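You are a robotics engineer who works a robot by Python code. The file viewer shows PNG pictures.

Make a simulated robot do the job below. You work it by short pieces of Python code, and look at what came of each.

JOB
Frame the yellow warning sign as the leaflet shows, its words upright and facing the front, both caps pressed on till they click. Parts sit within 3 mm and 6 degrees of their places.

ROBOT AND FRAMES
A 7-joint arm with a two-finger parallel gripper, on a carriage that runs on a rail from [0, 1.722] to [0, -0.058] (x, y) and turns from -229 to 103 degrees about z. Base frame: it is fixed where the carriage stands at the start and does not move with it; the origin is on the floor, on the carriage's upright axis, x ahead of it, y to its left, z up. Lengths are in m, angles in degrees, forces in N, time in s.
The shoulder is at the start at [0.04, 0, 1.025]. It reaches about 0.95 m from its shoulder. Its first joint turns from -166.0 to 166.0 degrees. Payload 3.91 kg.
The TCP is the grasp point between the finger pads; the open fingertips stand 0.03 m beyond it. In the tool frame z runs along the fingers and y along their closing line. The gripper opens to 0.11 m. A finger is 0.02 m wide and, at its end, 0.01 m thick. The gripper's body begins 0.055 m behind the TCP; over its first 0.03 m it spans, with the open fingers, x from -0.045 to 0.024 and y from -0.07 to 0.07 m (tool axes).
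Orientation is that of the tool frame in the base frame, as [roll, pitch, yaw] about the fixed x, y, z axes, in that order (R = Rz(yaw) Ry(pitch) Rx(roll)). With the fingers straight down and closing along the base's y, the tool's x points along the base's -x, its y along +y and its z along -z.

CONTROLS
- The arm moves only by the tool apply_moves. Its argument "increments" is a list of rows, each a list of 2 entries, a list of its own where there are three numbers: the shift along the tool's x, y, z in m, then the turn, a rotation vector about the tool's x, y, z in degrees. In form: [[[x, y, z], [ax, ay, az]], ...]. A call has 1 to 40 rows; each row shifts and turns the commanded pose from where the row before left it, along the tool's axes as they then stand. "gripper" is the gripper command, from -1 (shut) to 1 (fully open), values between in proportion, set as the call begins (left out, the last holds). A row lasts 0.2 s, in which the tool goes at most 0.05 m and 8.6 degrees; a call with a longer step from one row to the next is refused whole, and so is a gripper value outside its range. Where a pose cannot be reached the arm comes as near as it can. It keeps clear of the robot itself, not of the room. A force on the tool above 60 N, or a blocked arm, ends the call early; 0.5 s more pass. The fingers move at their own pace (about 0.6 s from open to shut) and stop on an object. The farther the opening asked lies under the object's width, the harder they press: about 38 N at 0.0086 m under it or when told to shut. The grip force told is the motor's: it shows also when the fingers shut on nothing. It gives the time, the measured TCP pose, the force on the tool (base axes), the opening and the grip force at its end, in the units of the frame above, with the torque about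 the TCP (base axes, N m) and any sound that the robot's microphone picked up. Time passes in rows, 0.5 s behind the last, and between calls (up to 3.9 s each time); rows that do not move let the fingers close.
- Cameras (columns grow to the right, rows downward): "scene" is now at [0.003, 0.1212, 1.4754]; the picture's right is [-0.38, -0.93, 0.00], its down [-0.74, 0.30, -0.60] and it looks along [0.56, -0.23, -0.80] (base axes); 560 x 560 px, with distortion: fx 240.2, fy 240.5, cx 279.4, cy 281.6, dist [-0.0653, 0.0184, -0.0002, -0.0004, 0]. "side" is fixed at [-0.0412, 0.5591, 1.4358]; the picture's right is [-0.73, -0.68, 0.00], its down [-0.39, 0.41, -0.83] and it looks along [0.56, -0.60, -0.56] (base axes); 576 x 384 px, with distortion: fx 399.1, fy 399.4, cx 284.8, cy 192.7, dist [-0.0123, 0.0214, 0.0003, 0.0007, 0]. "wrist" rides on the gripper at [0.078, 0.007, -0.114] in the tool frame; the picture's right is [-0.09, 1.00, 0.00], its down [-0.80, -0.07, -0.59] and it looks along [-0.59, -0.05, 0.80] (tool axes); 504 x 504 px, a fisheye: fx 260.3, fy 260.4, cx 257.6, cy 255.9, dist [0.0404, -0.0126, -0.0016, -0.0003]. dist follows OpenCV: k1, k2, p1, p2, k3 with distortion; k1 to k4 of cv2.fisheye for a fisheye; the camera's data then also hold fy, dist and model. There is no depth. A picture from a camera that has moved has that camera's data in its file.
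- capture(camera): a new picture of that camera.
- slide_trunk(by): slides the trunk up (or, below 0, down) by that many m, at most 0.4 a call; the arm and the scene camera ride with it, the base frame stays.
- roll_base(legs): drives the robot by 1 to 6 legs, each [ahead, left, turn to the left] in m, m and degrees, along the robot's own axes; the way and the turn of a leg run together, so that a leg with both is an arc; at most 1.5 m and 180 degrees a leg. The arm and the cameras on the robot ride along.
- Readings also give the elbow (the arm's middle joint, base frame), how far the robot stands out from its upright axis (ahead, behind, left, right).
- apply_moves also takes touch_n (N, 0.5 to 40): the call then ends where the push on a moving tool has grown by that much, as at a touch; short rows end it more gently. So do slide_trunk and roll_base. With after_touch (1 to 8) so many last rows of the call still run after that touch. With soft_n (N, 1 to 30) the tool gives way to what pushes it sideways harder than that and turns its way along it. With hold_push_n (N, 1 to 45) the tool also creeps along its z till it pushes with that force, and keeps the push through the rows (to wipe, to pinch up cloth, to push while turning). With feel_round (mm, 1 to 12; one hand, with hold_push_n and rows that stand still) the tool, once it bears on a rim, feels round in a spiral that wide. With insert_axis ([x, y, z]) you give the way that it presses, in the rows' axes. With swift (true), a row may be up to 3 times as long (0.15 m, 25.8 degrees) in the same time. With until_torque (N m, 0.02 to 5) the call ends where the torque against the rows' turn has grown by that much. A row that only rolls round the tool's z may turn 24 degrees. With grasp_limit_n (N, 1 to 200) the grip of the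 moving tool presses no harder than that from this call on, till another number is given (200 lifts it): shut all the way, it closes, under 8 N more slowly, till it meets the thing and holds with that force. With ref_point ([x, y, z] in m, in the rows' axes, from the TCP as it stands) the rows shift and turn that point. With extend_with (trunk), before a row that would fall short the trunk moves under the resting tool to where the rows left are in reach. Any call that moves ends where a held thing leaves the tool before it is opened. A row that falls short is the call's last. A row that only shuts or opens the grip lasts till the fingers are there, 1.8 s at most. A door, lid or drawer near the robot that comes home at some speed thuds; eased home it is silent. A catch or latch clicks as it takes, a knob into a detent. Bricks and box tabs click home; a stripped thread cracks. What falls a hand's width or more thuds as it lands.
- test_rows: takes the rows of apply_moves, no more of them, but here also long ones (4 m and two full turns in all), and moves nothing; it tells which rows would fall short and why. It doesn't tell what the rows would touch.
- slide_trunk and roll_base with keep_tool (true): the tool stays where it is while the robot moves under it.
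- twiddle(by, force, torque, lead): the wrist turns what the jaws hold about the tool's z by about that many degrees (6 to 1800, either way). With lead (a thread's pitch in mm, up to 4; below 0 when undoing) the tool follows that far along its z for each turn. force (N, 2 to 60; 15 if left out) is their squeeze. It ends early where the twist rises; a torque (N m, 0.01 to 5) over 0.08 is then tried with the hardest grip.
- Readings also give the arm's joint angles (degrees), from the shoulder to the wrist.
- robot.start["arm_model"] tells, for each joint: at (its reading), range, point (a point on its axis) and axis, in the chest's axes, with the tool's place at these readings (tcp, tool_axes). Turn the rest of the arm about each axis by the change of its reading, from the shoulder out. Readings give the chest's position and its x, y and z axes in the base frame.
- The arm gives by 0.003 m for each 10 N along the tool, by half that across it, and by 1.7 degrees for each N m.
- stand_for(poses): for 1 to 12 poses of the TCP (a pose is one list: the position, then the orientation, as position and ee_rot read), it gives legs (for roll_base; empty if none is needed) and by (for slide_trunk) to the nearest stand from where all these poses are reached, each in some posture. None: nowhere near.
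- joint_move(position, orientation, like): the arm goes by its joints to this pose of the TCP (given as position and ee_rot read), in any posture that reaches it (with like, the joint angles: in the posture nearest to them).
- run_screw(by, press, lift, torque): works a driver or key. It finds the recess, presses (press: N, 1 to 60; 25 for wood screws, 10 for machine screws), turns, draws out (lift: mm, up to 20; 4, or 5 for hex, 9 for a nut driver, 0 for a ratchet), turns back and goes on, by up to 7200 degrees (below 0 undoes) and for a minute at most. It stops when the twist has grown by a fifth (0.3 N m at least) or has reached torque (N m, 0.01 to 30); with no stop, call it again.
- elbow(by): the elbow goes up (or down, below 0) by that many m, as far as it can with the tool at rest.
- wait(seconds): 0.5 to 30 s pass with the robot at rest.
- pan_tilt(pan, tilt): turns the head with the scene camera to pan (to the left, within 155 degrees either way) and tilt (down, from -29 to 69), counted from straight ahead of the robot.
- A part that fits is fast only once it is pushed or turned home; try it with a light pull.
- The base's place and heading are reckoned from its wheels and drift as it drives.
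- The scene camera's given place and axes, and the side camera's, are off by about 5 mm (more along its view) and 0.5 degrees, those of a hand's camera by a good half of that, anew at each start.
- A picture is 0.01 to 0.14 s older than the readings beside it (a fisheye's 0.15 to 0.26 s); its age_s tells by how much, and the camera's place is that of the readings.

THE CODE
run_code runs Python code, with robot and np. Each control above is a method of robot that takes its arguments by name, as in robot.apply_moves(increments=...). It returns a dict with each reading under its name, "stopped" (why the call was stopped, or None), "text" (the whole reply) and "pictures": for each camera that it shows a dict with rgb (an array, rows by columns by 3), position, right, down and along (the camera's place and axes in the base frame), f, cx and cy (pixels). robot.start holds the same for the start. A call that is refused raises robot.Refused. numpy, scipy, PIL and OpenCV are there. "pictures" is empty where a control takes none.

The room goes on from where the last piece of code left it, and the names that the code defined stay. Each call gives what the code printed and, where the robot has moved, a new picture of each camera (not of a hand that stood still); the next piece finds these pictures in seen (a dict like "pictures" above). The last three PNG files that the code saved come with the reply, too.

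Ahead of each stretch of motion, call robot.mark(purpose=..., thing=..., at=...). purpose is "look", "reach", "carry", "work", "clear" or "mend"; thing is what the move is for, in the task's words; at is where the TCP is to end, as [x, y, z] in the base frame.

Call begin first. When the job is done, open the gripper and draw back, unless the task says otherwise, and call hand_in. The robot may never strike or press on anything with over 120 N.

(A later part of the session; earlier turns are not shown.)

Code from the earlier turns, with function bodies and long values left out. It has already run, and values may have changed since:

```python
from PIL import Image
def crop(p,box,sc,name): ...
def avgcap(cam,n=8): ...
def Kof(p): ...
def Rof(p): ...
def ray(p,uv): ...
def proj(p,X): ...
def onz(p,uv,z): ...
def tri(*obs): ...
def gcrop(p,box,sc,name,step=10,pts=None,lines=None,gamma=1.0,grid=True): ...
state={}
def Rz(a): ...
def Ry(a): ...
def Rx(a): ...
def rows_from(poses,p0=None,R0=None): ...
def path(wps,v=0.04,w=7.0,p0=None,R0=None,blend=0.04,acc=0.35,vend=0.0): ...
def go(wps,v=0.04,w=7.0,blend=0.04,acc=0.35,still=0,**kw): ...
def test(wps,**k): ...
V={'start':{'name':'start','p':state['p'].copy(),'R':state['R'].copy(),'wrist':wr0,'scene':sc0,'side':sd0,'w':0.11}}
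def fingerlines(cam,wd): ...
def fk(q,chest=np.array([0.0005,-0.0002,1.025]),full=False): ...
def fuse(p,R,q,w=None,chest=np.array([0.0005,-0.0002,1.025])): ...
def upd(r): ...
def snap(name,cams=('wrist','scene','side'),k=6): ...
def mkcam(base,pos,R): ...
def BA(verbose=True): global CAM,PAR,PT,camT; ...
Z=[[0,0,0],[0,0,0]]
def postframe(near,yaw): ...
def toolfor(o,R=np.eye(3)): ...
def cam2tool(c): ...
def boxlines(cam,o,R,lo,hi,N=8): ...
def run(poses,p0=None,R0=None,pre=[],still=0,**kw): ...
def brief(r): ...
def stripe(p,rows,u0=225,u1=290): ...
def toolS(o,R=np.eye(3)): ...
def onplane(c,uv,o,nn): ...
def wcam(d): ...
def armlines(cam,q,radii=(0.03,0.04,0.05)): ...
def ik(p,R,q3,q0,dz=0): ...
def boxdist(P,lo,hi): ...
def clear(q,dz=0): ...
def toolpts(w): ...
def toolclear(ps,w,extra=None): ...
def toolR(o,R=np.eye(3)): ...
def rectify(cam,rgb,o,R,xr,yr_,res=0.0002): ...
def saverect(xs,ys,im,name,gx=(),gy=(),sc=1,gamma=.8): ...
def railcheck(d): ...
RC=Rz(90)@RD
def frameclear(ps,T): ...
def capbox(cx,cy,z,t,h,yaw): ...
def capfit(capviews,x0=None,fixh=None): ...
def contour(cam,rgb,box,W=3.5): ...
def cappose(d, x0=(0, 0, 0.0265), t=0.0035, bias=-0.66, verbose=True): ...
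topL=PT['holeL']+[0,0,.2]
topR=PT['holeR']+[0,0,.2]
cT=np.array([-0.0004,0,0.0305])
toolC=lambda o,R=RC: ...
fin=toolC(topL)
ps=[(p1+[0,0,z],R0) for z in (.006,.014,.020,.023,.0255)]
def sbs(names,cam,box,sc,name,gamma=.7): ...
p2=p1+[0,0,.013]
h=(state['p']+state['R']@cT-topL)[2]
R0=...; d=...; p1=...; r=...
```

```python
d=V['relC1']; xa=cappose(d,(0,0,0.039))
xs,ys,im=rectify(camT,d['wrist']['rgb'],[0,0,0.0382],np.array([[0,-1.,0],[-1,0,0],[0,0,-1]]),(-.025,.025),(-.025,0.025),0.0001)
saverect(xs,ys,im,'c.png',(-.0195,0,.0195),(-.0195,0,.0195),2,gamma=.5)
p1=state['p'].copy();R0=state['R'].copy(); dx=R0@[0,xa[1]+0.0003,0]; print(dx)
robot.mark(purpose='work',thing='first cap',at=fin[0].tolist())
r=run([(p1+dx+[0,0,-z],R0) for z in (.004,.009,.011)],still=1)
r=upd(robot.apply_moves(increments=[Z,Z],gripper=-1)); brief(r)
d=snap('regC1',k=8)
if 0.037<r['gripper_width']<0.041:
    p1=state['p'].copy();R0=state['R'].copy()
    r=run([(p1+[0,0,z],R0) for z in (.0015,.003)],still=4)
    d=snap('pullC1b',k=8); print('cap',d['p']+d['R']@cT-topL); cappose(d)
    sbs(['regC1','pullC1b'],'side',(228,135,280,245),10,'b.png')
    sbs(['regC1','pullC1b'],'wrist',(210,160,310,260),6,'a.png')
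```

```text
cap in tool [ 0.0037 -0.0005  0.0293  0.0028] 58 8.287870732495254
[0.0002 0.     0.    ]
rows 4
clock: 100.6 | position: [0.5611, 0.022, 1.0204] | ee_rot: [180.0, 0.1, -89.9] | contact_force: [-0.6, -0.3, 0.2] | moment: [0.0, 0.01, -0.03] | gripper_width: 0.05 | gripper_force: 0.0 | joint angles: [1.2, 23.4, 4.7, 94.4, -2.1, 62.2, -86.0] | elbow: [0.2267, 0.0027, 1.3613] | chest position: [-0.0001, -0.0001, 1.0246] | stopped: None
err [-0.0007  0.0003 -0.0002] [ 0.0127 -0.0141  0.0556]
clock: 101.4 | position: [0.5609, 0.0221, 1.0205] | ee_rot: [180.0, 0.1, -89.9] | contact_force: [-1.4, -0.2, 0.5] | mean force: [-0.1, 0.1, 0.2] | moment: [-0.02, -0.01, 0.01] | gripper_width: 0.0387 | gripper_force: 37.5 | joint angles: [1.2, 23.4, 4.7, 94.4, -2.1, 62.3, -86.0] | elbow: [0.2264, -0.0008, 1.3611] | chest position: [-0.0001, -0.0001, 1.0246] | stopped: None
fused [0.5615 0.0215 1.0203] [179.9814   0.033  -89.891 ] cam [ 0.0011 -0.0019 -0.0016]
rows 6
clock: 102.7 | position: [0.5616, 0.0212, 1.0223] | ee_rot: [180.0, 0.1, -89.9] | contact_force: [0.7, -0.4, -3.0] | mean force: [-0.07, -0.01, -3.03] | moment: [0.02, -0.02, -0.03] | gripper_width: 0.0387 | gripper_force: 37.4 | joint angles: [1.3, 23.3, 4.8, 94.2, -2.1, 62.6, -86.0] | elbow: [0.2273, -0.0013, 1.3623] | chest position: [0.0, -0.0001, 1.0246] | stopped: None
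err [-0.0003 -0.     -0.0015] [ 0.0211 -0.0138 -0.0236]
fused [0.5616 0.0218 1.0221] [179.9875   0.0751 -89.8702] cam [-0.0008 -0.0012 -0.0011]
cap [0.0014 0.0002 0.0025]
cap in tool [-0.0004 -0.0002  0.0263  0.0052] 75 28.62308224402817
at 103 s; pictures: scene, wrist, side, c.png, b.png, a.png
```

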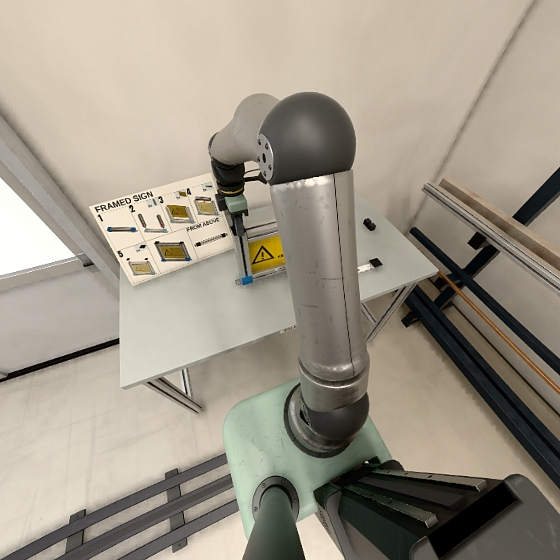

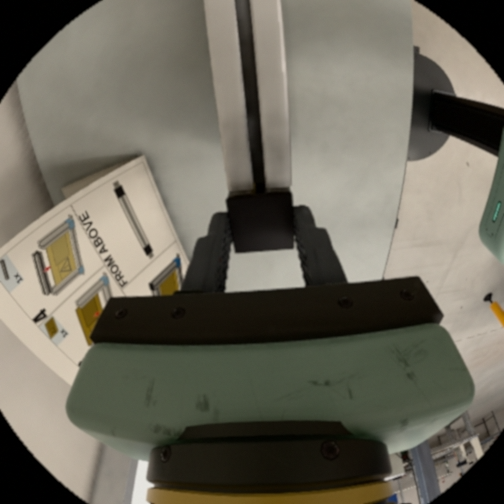

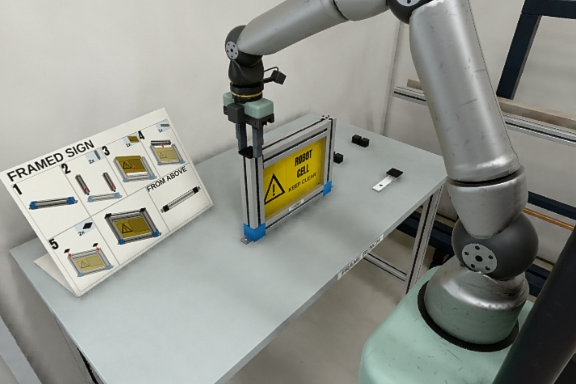

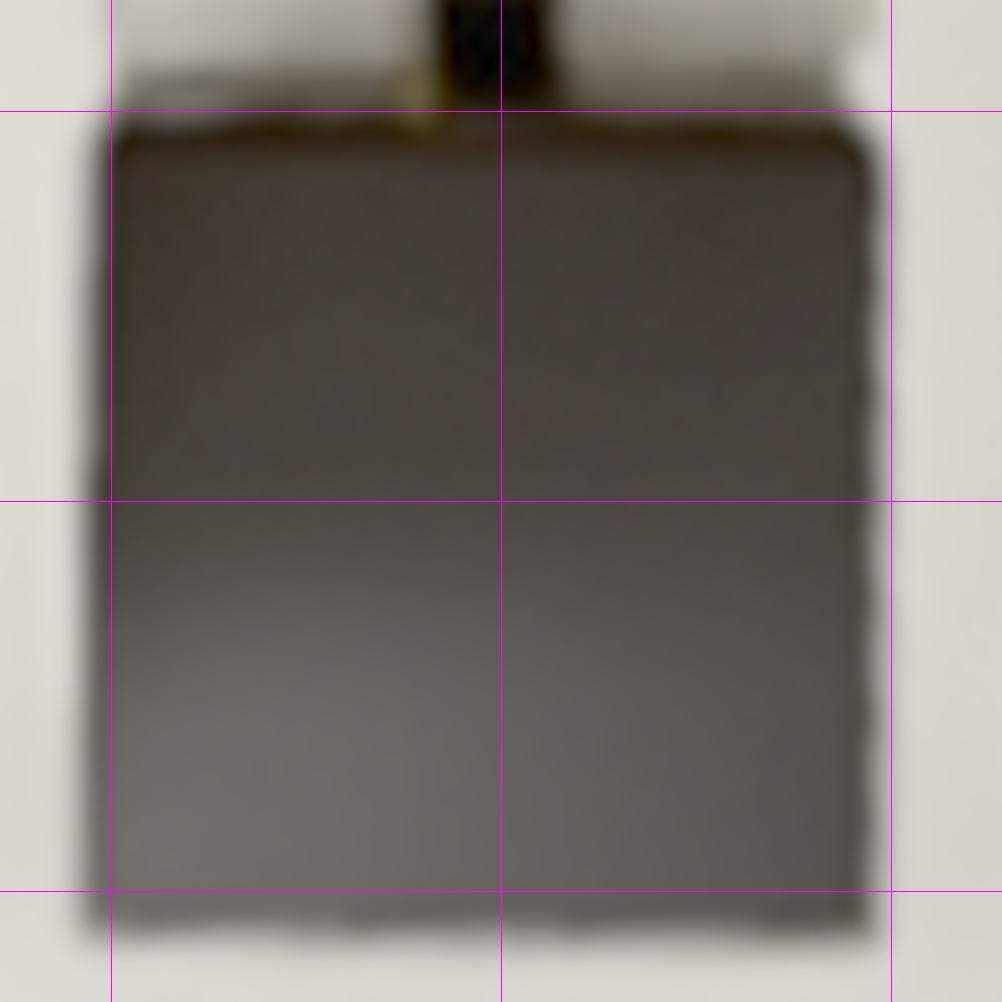

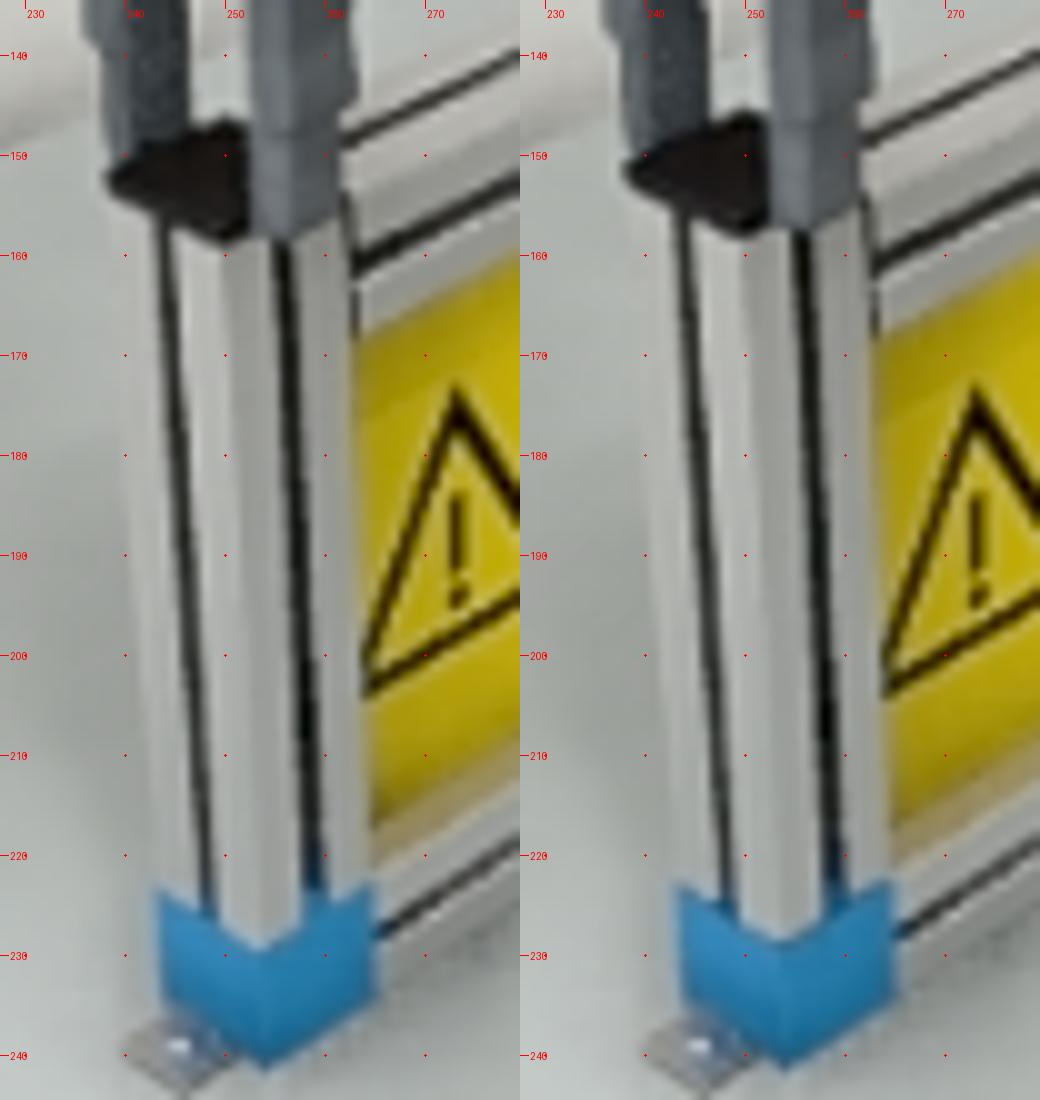

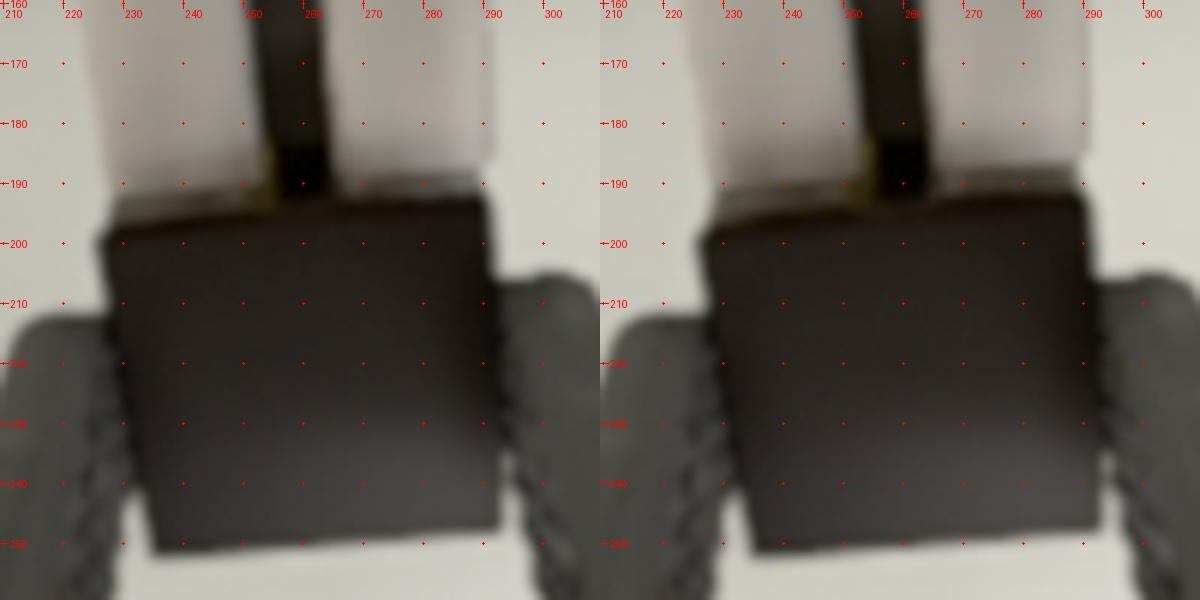

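```python
p1=state['p'].copy();R0=state['R'].copy()
robot.mark(purpose='work',thing='first cap',at=fin[0].tolist())
r=run([(p1+[-0.0006,0,-.0025],R0),(p1+[-0.001,0,-.0055],R0)],still=2)
p1=state['p'].copy(); pc=p1-[0,0,max(0,r['mean force'][2])*0.00045]
back=p1+[-0.004,-0.008,0.035]
g2=np.array([0.4404,-0.4779,0.7946])
ps1=[(p1,R0),(p1,R0)]+path([(back,RC)],p0=p1,R0=R0,acc=0.5)
ps2=path([(np.array([0.455,-0.25,1.04]),RC),(g2+[0,0,.07],RC),(g2,RC)],p0=back,R0=RC,blend=0.08,acc=0.3)
fc=frameclear(ps1+ps2,toolpts(0.055)); print(fc)
t=robot.test_rows(increments=rows_from(ps1+ps2,pc,R0)); print(t['text'],len(ps1),len(ps2))
if 'every row' in t['text'] and fc[5:].min()>0.01:
    robot.mark(purpose='clear',thing='first cap',at=back.tolist())
    r=run(ps1,pc,R0,gripper=0.0)
    if r['stopped'] is None:
        robot.mark(purpose='reach',thing='second cap',at=g2.tolist())
        r=run(ps2,back,RC,still=2)
        d=snap('atC2',k=10); c=wcam(d); cappose(V['atC1']); cappose(d)
        xs,ys,im=rectify(camT,d['wrist']['rgb'],[0,0,0.027],np.array([[0,-1.,0],[-1,0,0],[0,0,-1]]),(-.03,.03),(-.025,0.025),0.0001)
        saverect(xs,ys,im,'a.png',(-.0195,0,.0195),(-.0195,0,.0195),2,gamma=.5)
        gcrop(d['side'],(225,95,420,250),6,'b.png')
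```

```text
rows 4
clock: 103.6 | position: [0.5597, 0.022, 1.0198] | ee_rot: [-179.8, 0.1, -89.9] | contact_force: [-0.8, -0.7, 7.0] | mean force: [-0.63, -0.63, 4.67] | moment: [0.01, -0.04, 0.0] | gripper_width: 0.0387 | gripper_force: 38.1 | joint angles: [1.3, 23.2, 4.8, 94.8, -2.1, 61.9, -86.0] | elbow: [0.2243, -0.0009, 1.3622] | chest position: [-0.0004, -0.0002, 1.0247] | stopped: None
err [-0.001   0.      0.0026] [-0.0108 -0.2074 -0.0316]
[0.0069 0.0069 0.0067 0.0227 0.0303 0.0299 0.029  0.0276 0.0257 0.0237 0.0218 0.0242 0.0301 0.0358 0.0419 0.0507 0.0404 0.0534 0.0824 0.1126 0.1414
 0.1559 0.1573 0.1573 0.1573]
every row is in reach 5 20
rows 5
clock: 105.1 | position: [0.557, 0.0145, 1.0551] | ee_rot: [179.7, 0.1, -89.9] | contact_force: [-0.4, 0.4, 0.1] | moment: [0.01, 0.02, 0.01] | gripper_width: 0.0547 | gripper_force: 0.1 | joint angles: [2.3, 21.0, 4.9, 92.2, -1.6, 67.1, -87.2] | elbow: [0.2122, -0.0047, 1.3665] | chest position: [0.0, -0.0001, 1.0246] | stopped: None
err [0.0007 0.0006 0.0003] [0.2135 0.2512 0.1038]
rows 22
clock: 109.7 | position: [0.4417, -0.4778, 0.7941] | ee_rot: [179.7, 0.1, -89.9] | contact_force: [-1.3, -0.1, -0.4] | mean force: [-0.02, -0.04, 0.08] | moment: [-0.02, -0.01, -0.03] | gripper_width: 0.0547 | gripper_force: 0.0 | joint angles: [47.1, 55.2, -4.7, 77.1, 5.1, 48.2, -143.3] | elbow: [0.2672, -0.2461, 1.2118] | chest position: [-0.0001, -0.0001, 1.0248] | stopped: None
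err [ 0.0011 -0.0001 -0.0017] [0.1563 0.2542 0.0949]
fused [ 0.4416 -0.4781  0.793 ] [179.7292   0.187  -89.923 ] cam [ 0.0003 -0.0003 -0.0002]
cap in tool [-0.0013 -0.0007  0.0286  0.0015] 78 7.776468958822997
cap in tool [-0.0021  0.0008  0.0281 -0.0012] 75 9.950707579448501
at 110 s; pictures: scene, wrist, side, a.png, b.png
```

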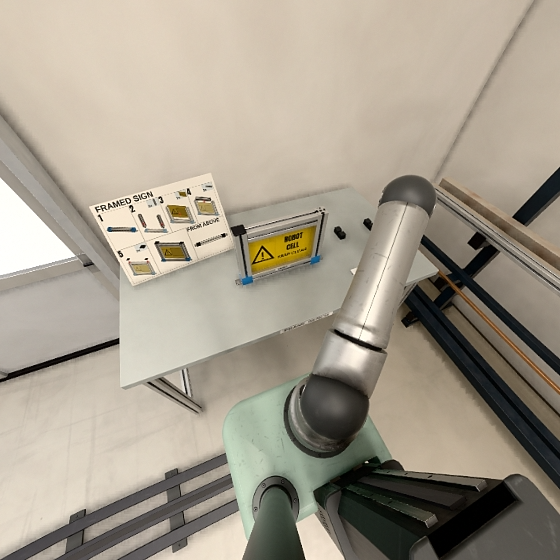

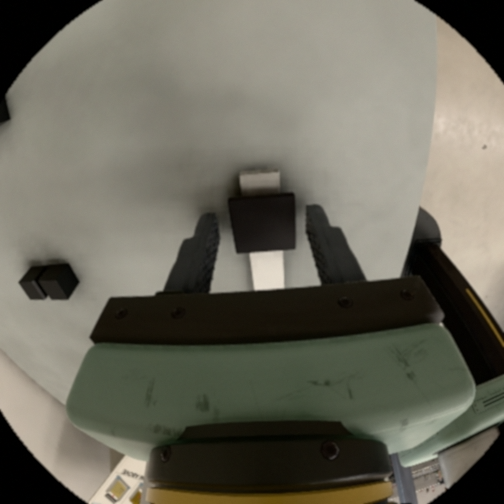

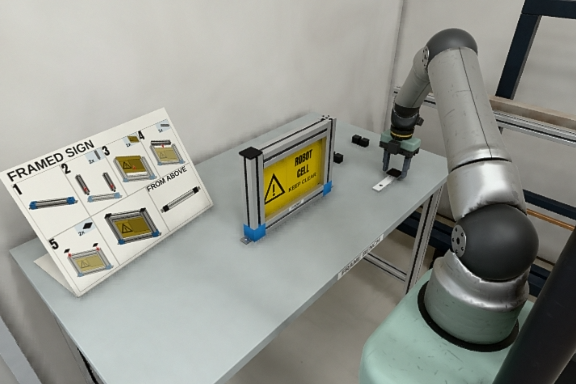

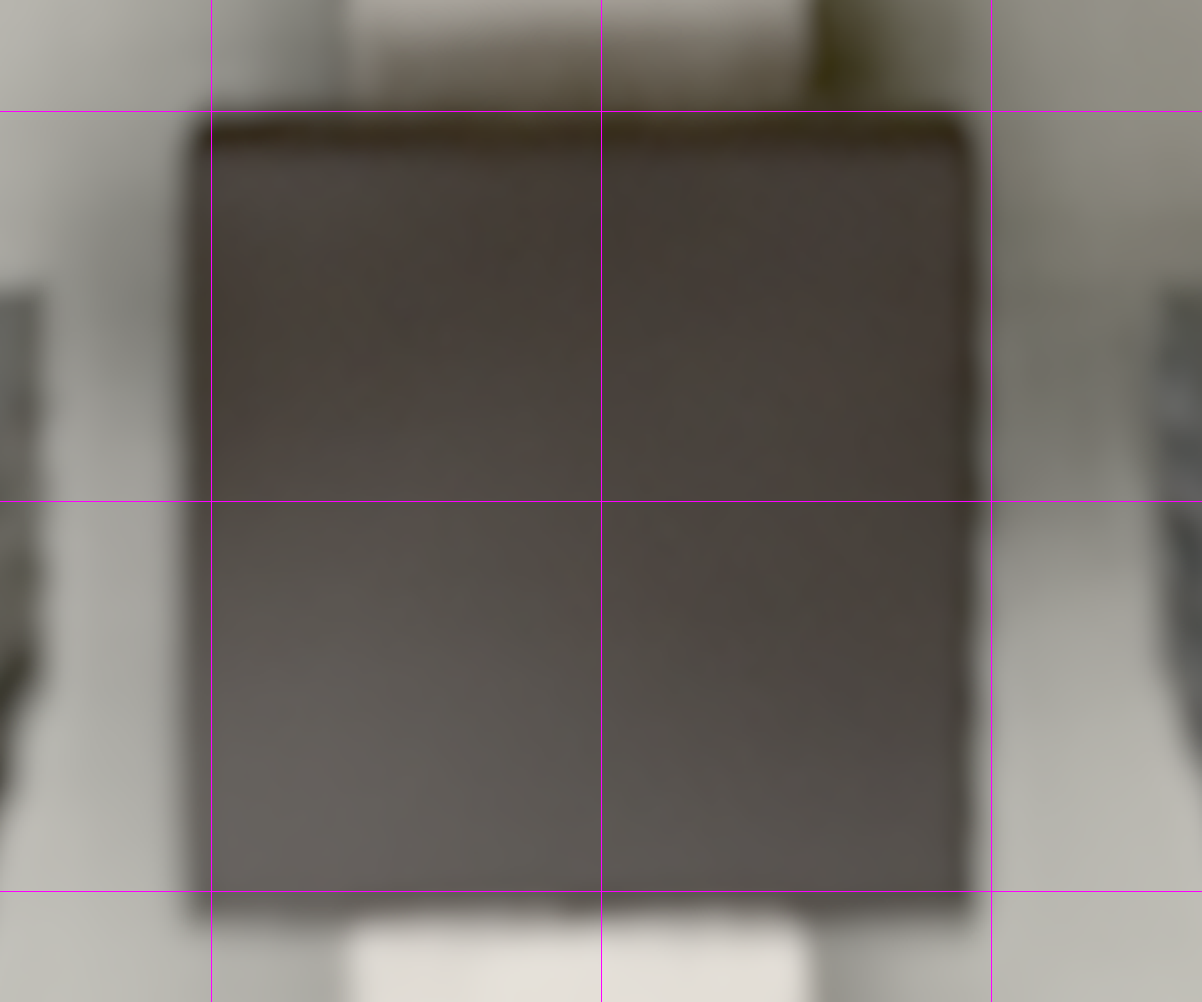

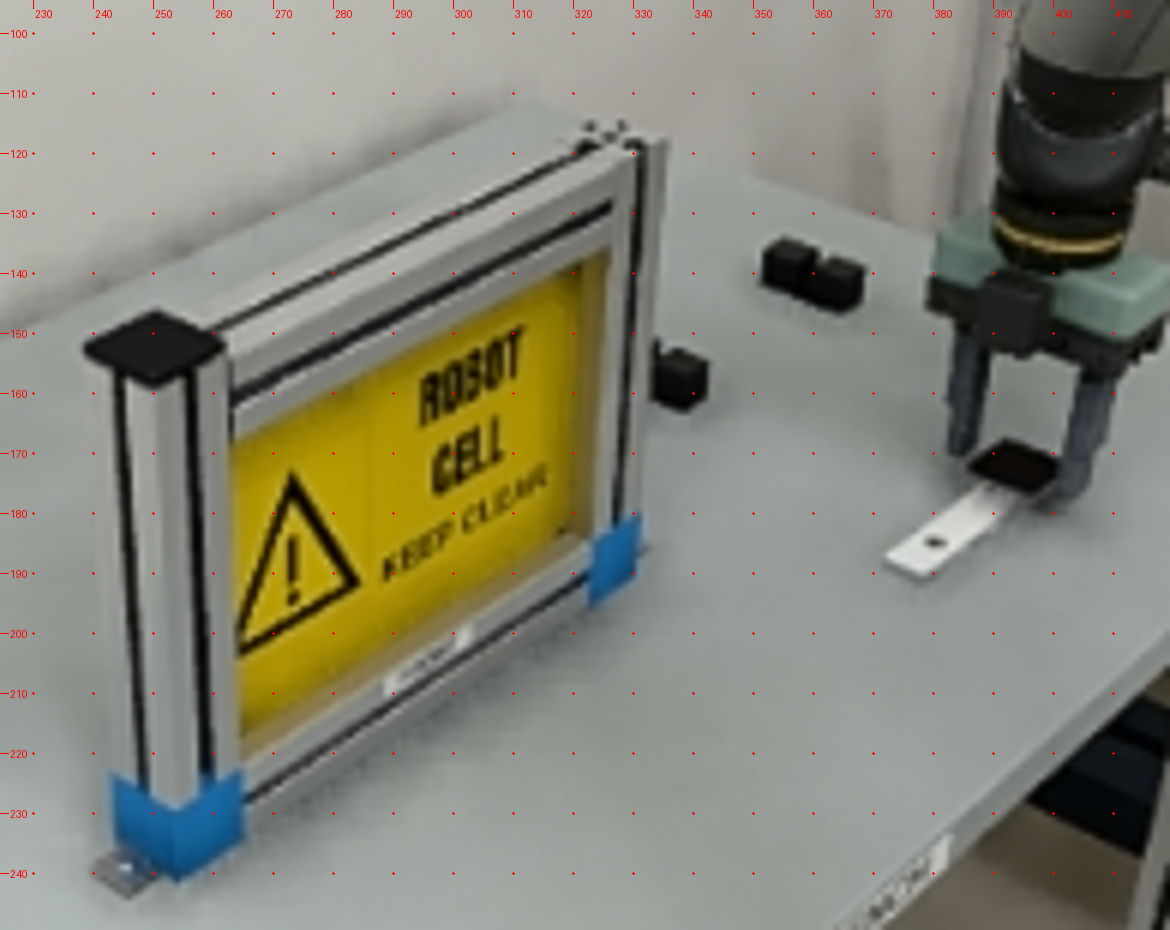

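```python
p1=state['p'].copy();R0=state['R'].copy()
r=run([(p1+[-0.0012,0.0003,0.0014],R0)])
r=upd(robot.apply_moves(increments=[Z,Z],gripper=-1)); brief(r)
d=snap('gripC2',k=8); cappose(d)
if 0.037<r['gripper_width']<0.041:
    hov=toolC(topR+[0.0,0,0.022]); fin=toolC(topR)
    p1=state['p'].copy();R0=state['R'].copy()
    wp=[(p1+[0,0,0.06],R0),(np.array([0.49,-0.37,1.055]),RC),(hov[0]+[-0.006,-0.01,0.025],RC),hov]
    ps=path(wp,blend=0.06,acc=0.3)
    print(frameclear(ps,np.vstack([toolpts(0.04),[[0,0,0.042]]])))
    t=robot.test_rows(increments=rows_from(ps+[fin])); print(t['text'])
    if 'every row' in t['text']:
        robot.mark(purpose='carry',thing='second cap',at=fin[0].tolist())
        r=run(ps,still=2)
        d=snap('hovC2',k=10); c=wcam(d); cappose(d)
        print('cap',d['p']+d['R']@cT-topR)
        xs,ys,im=rectify(c,d['wrist']['rgb'],topR,np.eye(3),(-.025,.025),(-.03,0.0),0.0001)
        saverect(xs,ys,im,'a.png',(-.02,-.008,0,.008,.02),(-.02,-.0157),2)
        xs,ys,im=rectify(camT,d['wrist']['rgb'],[0,0,0.027],np.array([[0,-1.,0],[-1,0,0],[0,0,-1]]),(-.025,.025),(-.025,0.025),0.0001)
        saverect(xs,ys,im,'b.png',(-.0195,0,.0195),(-.0195,0,.0195),2,gamma=.5)
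        gcrop(d['side'],(295,75,365,145),14,'c.png',gamma=.7)
```

```text
rows 1
clock: 110.3 | position: [0.4403, -0.4759, 0.7959] | ee_rot: [179.7, 0.1, -89.9] | contact_force: [0.6, 0.2, 1.0] | moment: [-0.02, 0.0, 0.0] | gripper_width: 0.0547 | gripper_force: 0.0 | joint angles: [47.2, 54.8, -4.7, 77.5, 5.1, 48.2, -143.4] | elbow: [0.2619, -0.2463, 1.2158] | chest position: [-0.0001, -0.0001, 1.0248] | stopped: None
err [-0.0005  0.0006  0.0007] [-0.0224 -0.0268 -0.0004]
clock: 111.2 | position: [0.4404, -0.4759, 0.7958] | ee_rot: [179.7, 0.1, -89.9] | contact_force: [0.4, -0.7, 0.2] | mean force: [-0.17, 0.0, -0.15] | moment: [-0.03, 0.0, 0.01] | gripper_width: 0.0386 | gripper_force: 37.9 | joint angles: [47.2, 54.8, -4.7, 77.5, 5.1, 48.2, -143.4] | elbow: [0.2619, -0.2463, 1.2158] | chest position: [-0.0001, -0.0001, 1.0248] | stopped: None
fused [ 0.4404 -0.477   0.7954] [179.7593   0.1887 -89.8958] cam [-0.0008 -0.0014 -0.0012]
cap in tool [-0.0014 -0.0002  0.0303  0.0012] 79 13.557724297514053
[0.1564 0.1564 0.1548 0.1434 0.1249 0.1068 0.0965 0.1    0.0873 0.0665 0.0474 0.0297 0.0242 0.0105 0.0055]
every row is in reach
rows 17
clock: 114.7 | position: [0.5589, -0.2575, 1.0423] | ee_rot: [-179.7, -0.2, -90.0] | contact_force: [0.4, 0.7, -1.3] | mean force: [0.23, 0.45, -0.31] | moment: [0.02, 0.01, 0.0] | gripper_width: 0.0386 | gripper_force: 37.4 | joint angles: [24.4, 30.7, -2.9, 79.1, 1.5, 69.9, -117.5] | elbow: [0.2458, -0.0937, 1.3331] | chest position: [-0.0002, -0.0001, 1.0243] | stopped: None
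err [-0.0015  0.0014 -0.0004] [-0.2137 -0.2827  0.0668]
fused [ 0.559  -0.2572  1.0415] [-179.7296   -0.1938  -89.9334] cam [-0.0001 -0.0007 -0.0011]
cap in tool [-0.0016 -0.0003  0.0306  0.0001] 78 7.602725506283276
cap [-0.0011  0.0013  0.0219]
at 115 s; pictures: scene, wrist, side, a.png, b.png, c.png
```

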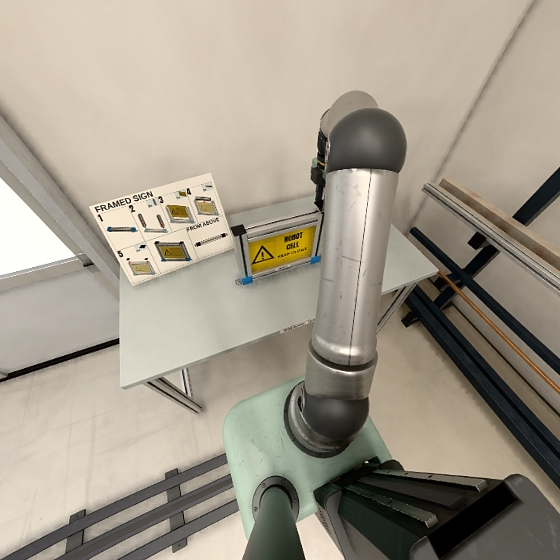

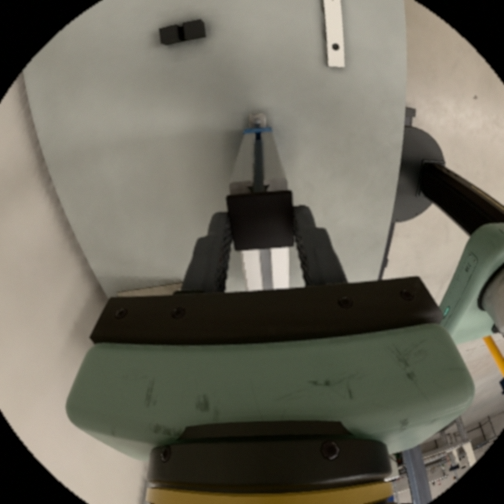

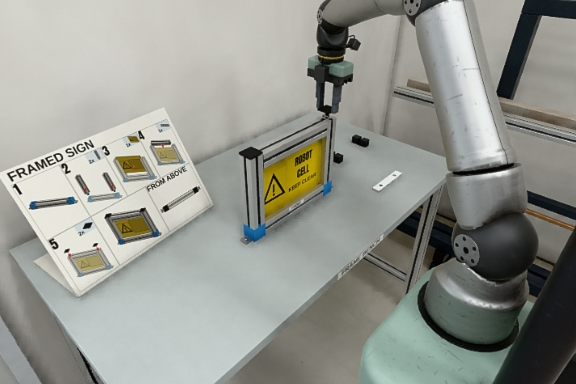

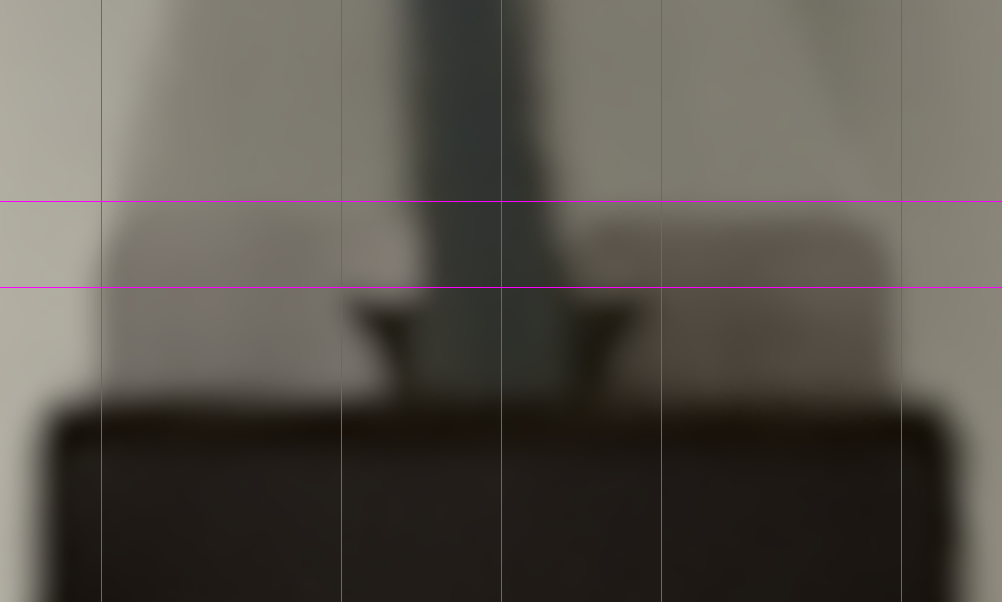

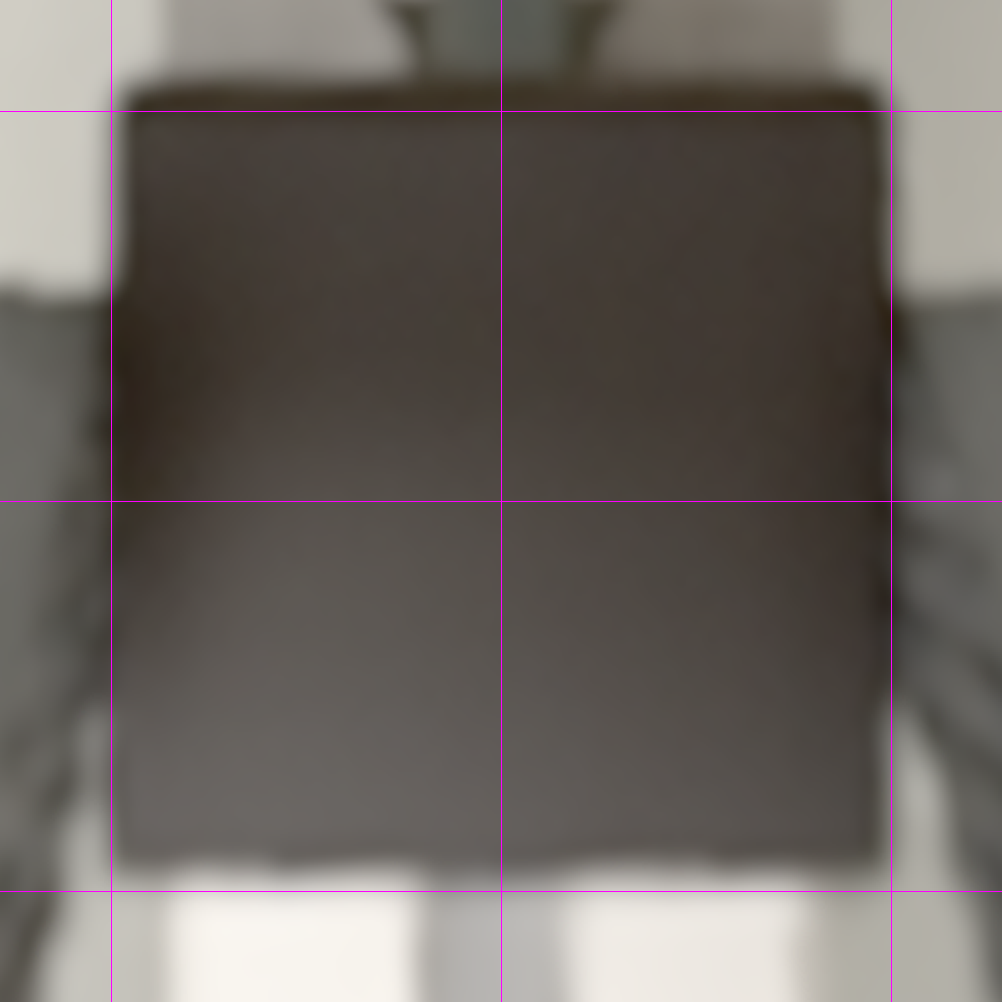

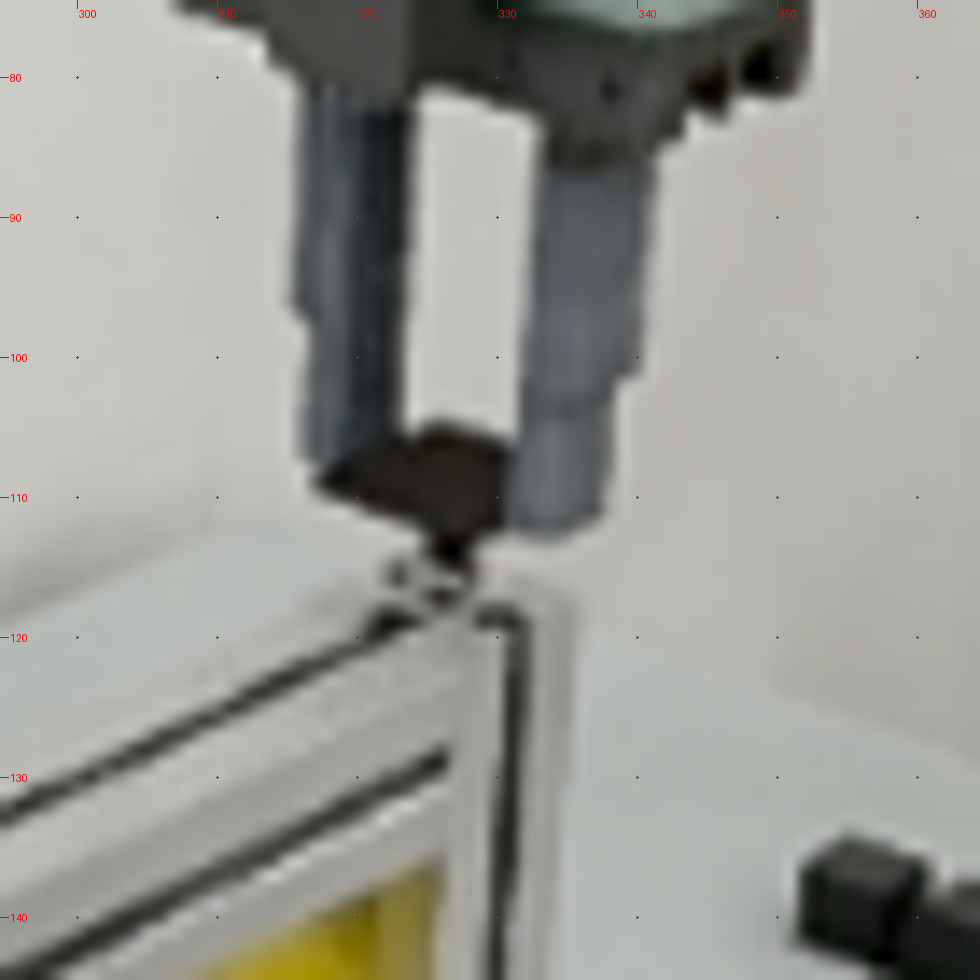

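```python
p1=state['p'].copy();R0=state['R'].copy()
robot.mark(purpose='work',thing='second cap',at=fin[0].tolist())
ps=[(p1+[0.0006,-0.0002,-z],R0) for z in(.003,.007,.010,.013,.016,.019,.0215,.024,.0265,.029,.0315)]
r=run(ps,touch_n=15,still=1)
d=snap('inC2',k=8); print('cap',d['p']+d['R']@cT-topR); cappose(d)
gcrop(d['wrist'],(190,110,330,290),6,'a.png',gamma=.6)
gcrop(d['side'],(295,85,365,155),14,'c.png',gamma=.7)
```

```text
rows 12
clock: 117.5 | position: [0.5605, -0.2575, 1.0209] | ee_rot: [-179.7, 0.1, -90.0] | contact_force: [-2.1, 0.6, 1.3] | moment: [0.05, 0.06, -0.03] | gripper_width: 0.0386 | gripper_force: 38.2 | joint angles: [24.8, 31.9, -2.5, 80.5, 1.8, 67.5, -117.7] | elbow: [0.2506, -0.0962, 1.3271] | chest position: [-0.0001, -0.0001, 1.0242] | heard: snap | stopped in row 11: the force on the tool changed by as much as was asked; the commanded pose now lies on the row's line, as far along as the tool got | stopped: stopped in row 11: the force on the tool changed by as much as was asked; the commanded pose now lies on the row's line, as far along as the tool got
err [ 0.0006 -0.0002  0.0101] [ 0.3874 -0.0157 -0.0043]
fused [ 0.5606 -0.2577  1.0206] [-179.7411    0.2335  -89.9529] cam [ 0.0001 -0.0009 -0.0014]
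cap [0.0004 0.0011 0.001 ]
cap in tool [-0.0009 -0.0003  0.0296 -0.001 ] 81 12.938372621919402
at 117 s; pictures: scene, wrist, side, a.png, c.png
```

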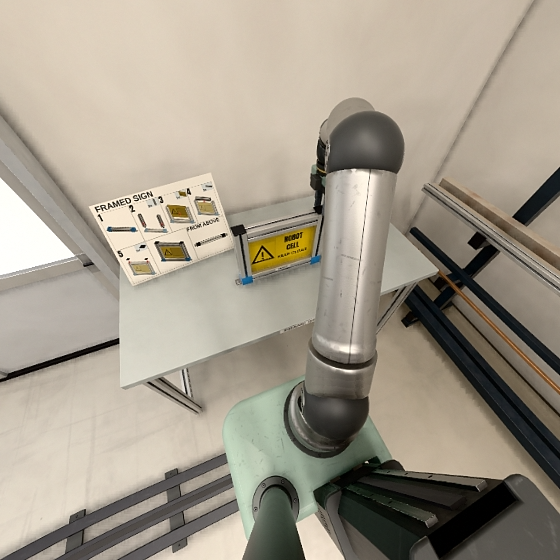

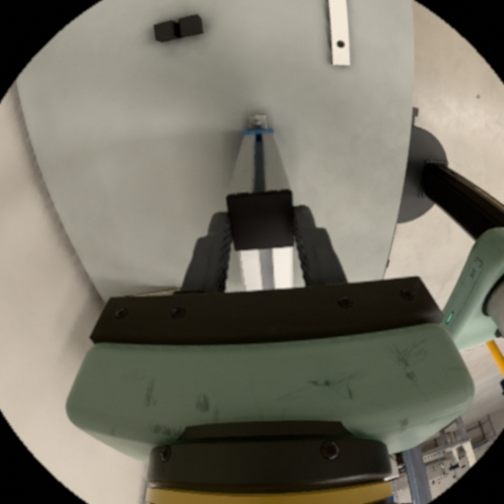

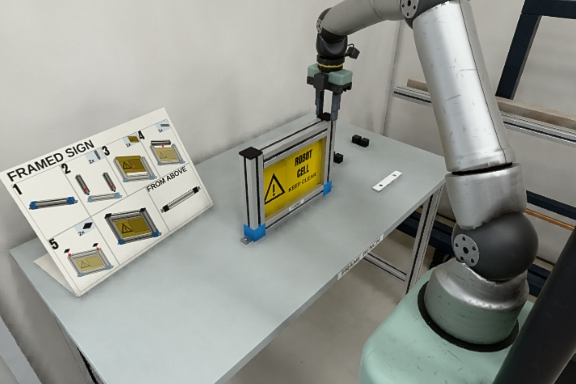

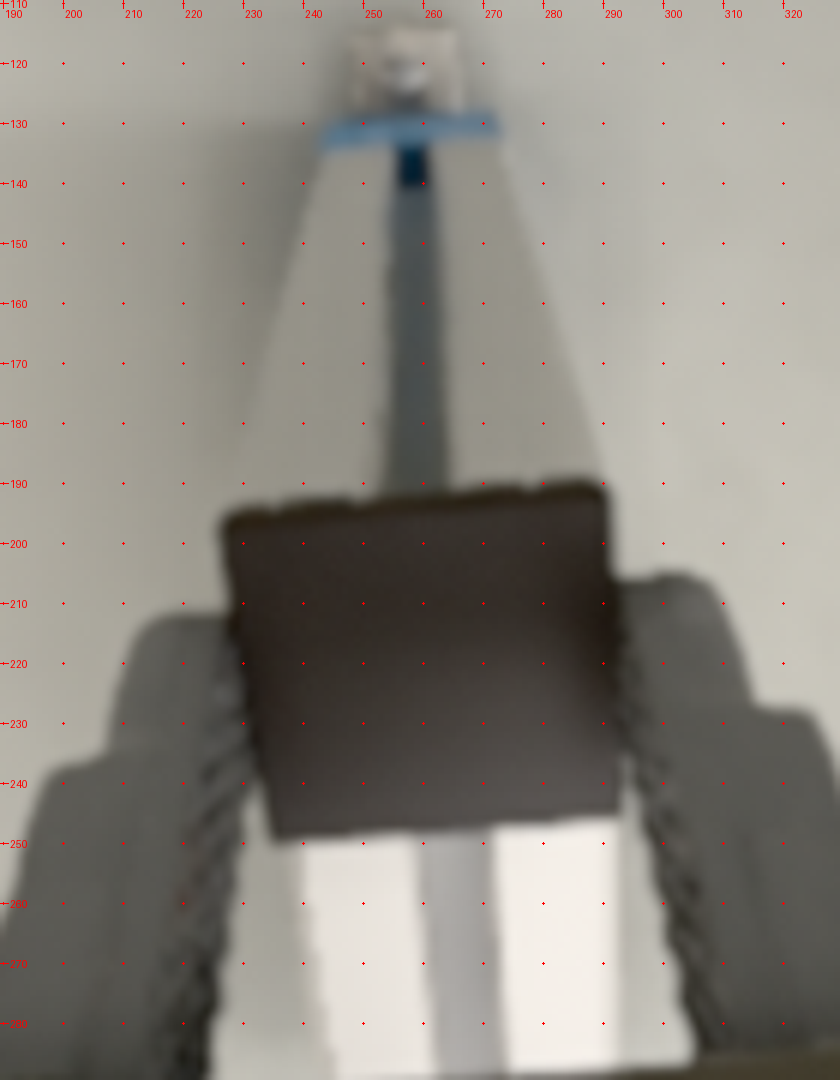

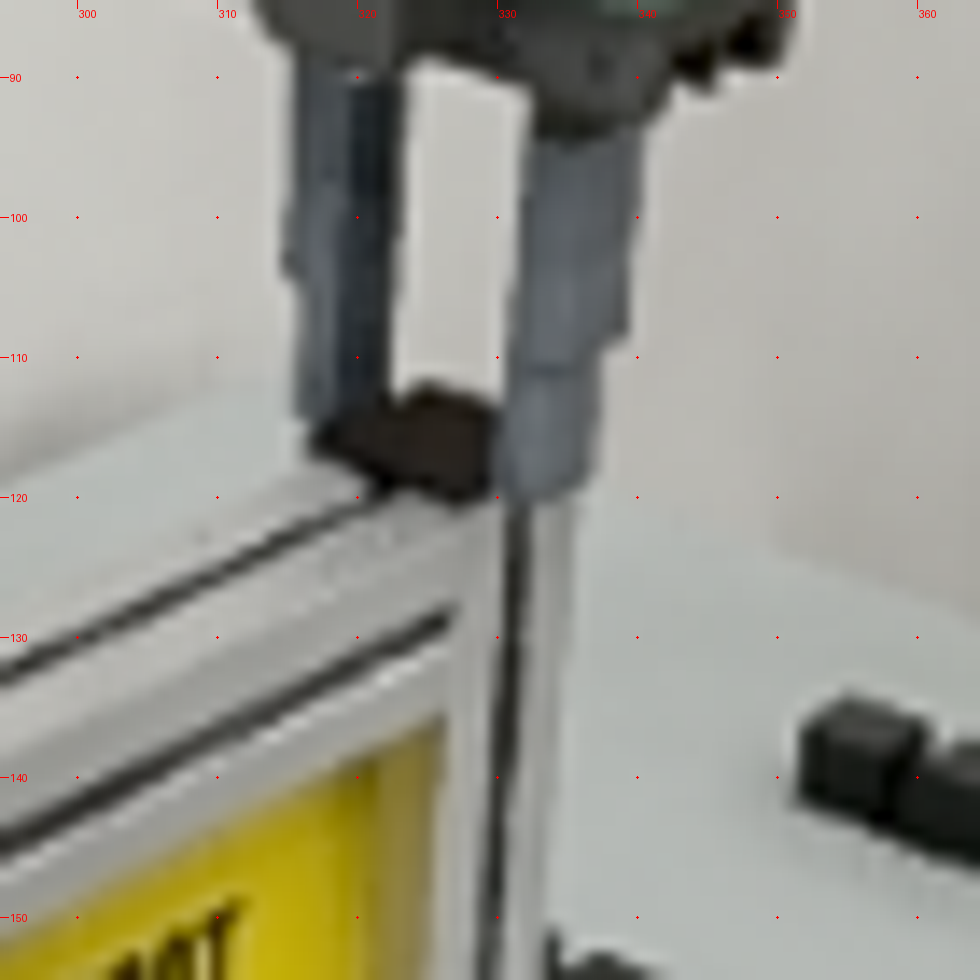

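```python
p1=state['p'].copy();R0=state['R'].copy()
robot.mark(purpose='work',thing='second cap',at=(p1+[0,0,.002]).tolist())
r=run([(p1+[-0.0003,0,z],R0) for z in (.002,.0037)],still=4)
d=snap('pullC2',k=8); print('cap',d['p']+d['R']@cT-topR); cappose(d)
sbs(['inC2','pullC2'],'side',(300,100,350,200),11,'b.png')
sbs(['inC2','pullC2'],'wrist',(210,110,310,270),6,'a.png')
```

```text
rows 6
clock: 118.7 | position: [0.559, -0.2578, 1.0217] | ee_rot: [-179.7, 0.1, -90.0] | contact_force: [-0.5, 0.9, -2.0] | mean force: [0.02, 0.62, -2.92] | moment: [0.2, -0.04, 0.0] | gripper_width: 0.0386 | gripper_force: 37.8 | joint angles: [24.9, 31.8, -2.5, 80.4, 1.8, 67.7, -117.7] | elbow: [0.2514, -0.0971, 1.3278] | chest position: [0.0, -0.0001, 1.0243] | stopped: None
err [-0.0008 -0.0006 -0.0028] [-0.0362 -0.0294 -0.0492]
fused [ 0.5598 -0.2581  1.0218] [-179.7265    0.1934  -90.004 ] cam [-0.0005 -0.0011 -0.0007]
cap [-0.0003  0.0006  0.0022]
cap in tool [-0.0009 -0.0003  0.0297 -0.0007] 81 13.055134634629876
at 119 s; pictures: scene, wrist, side, b.png, a.png
```

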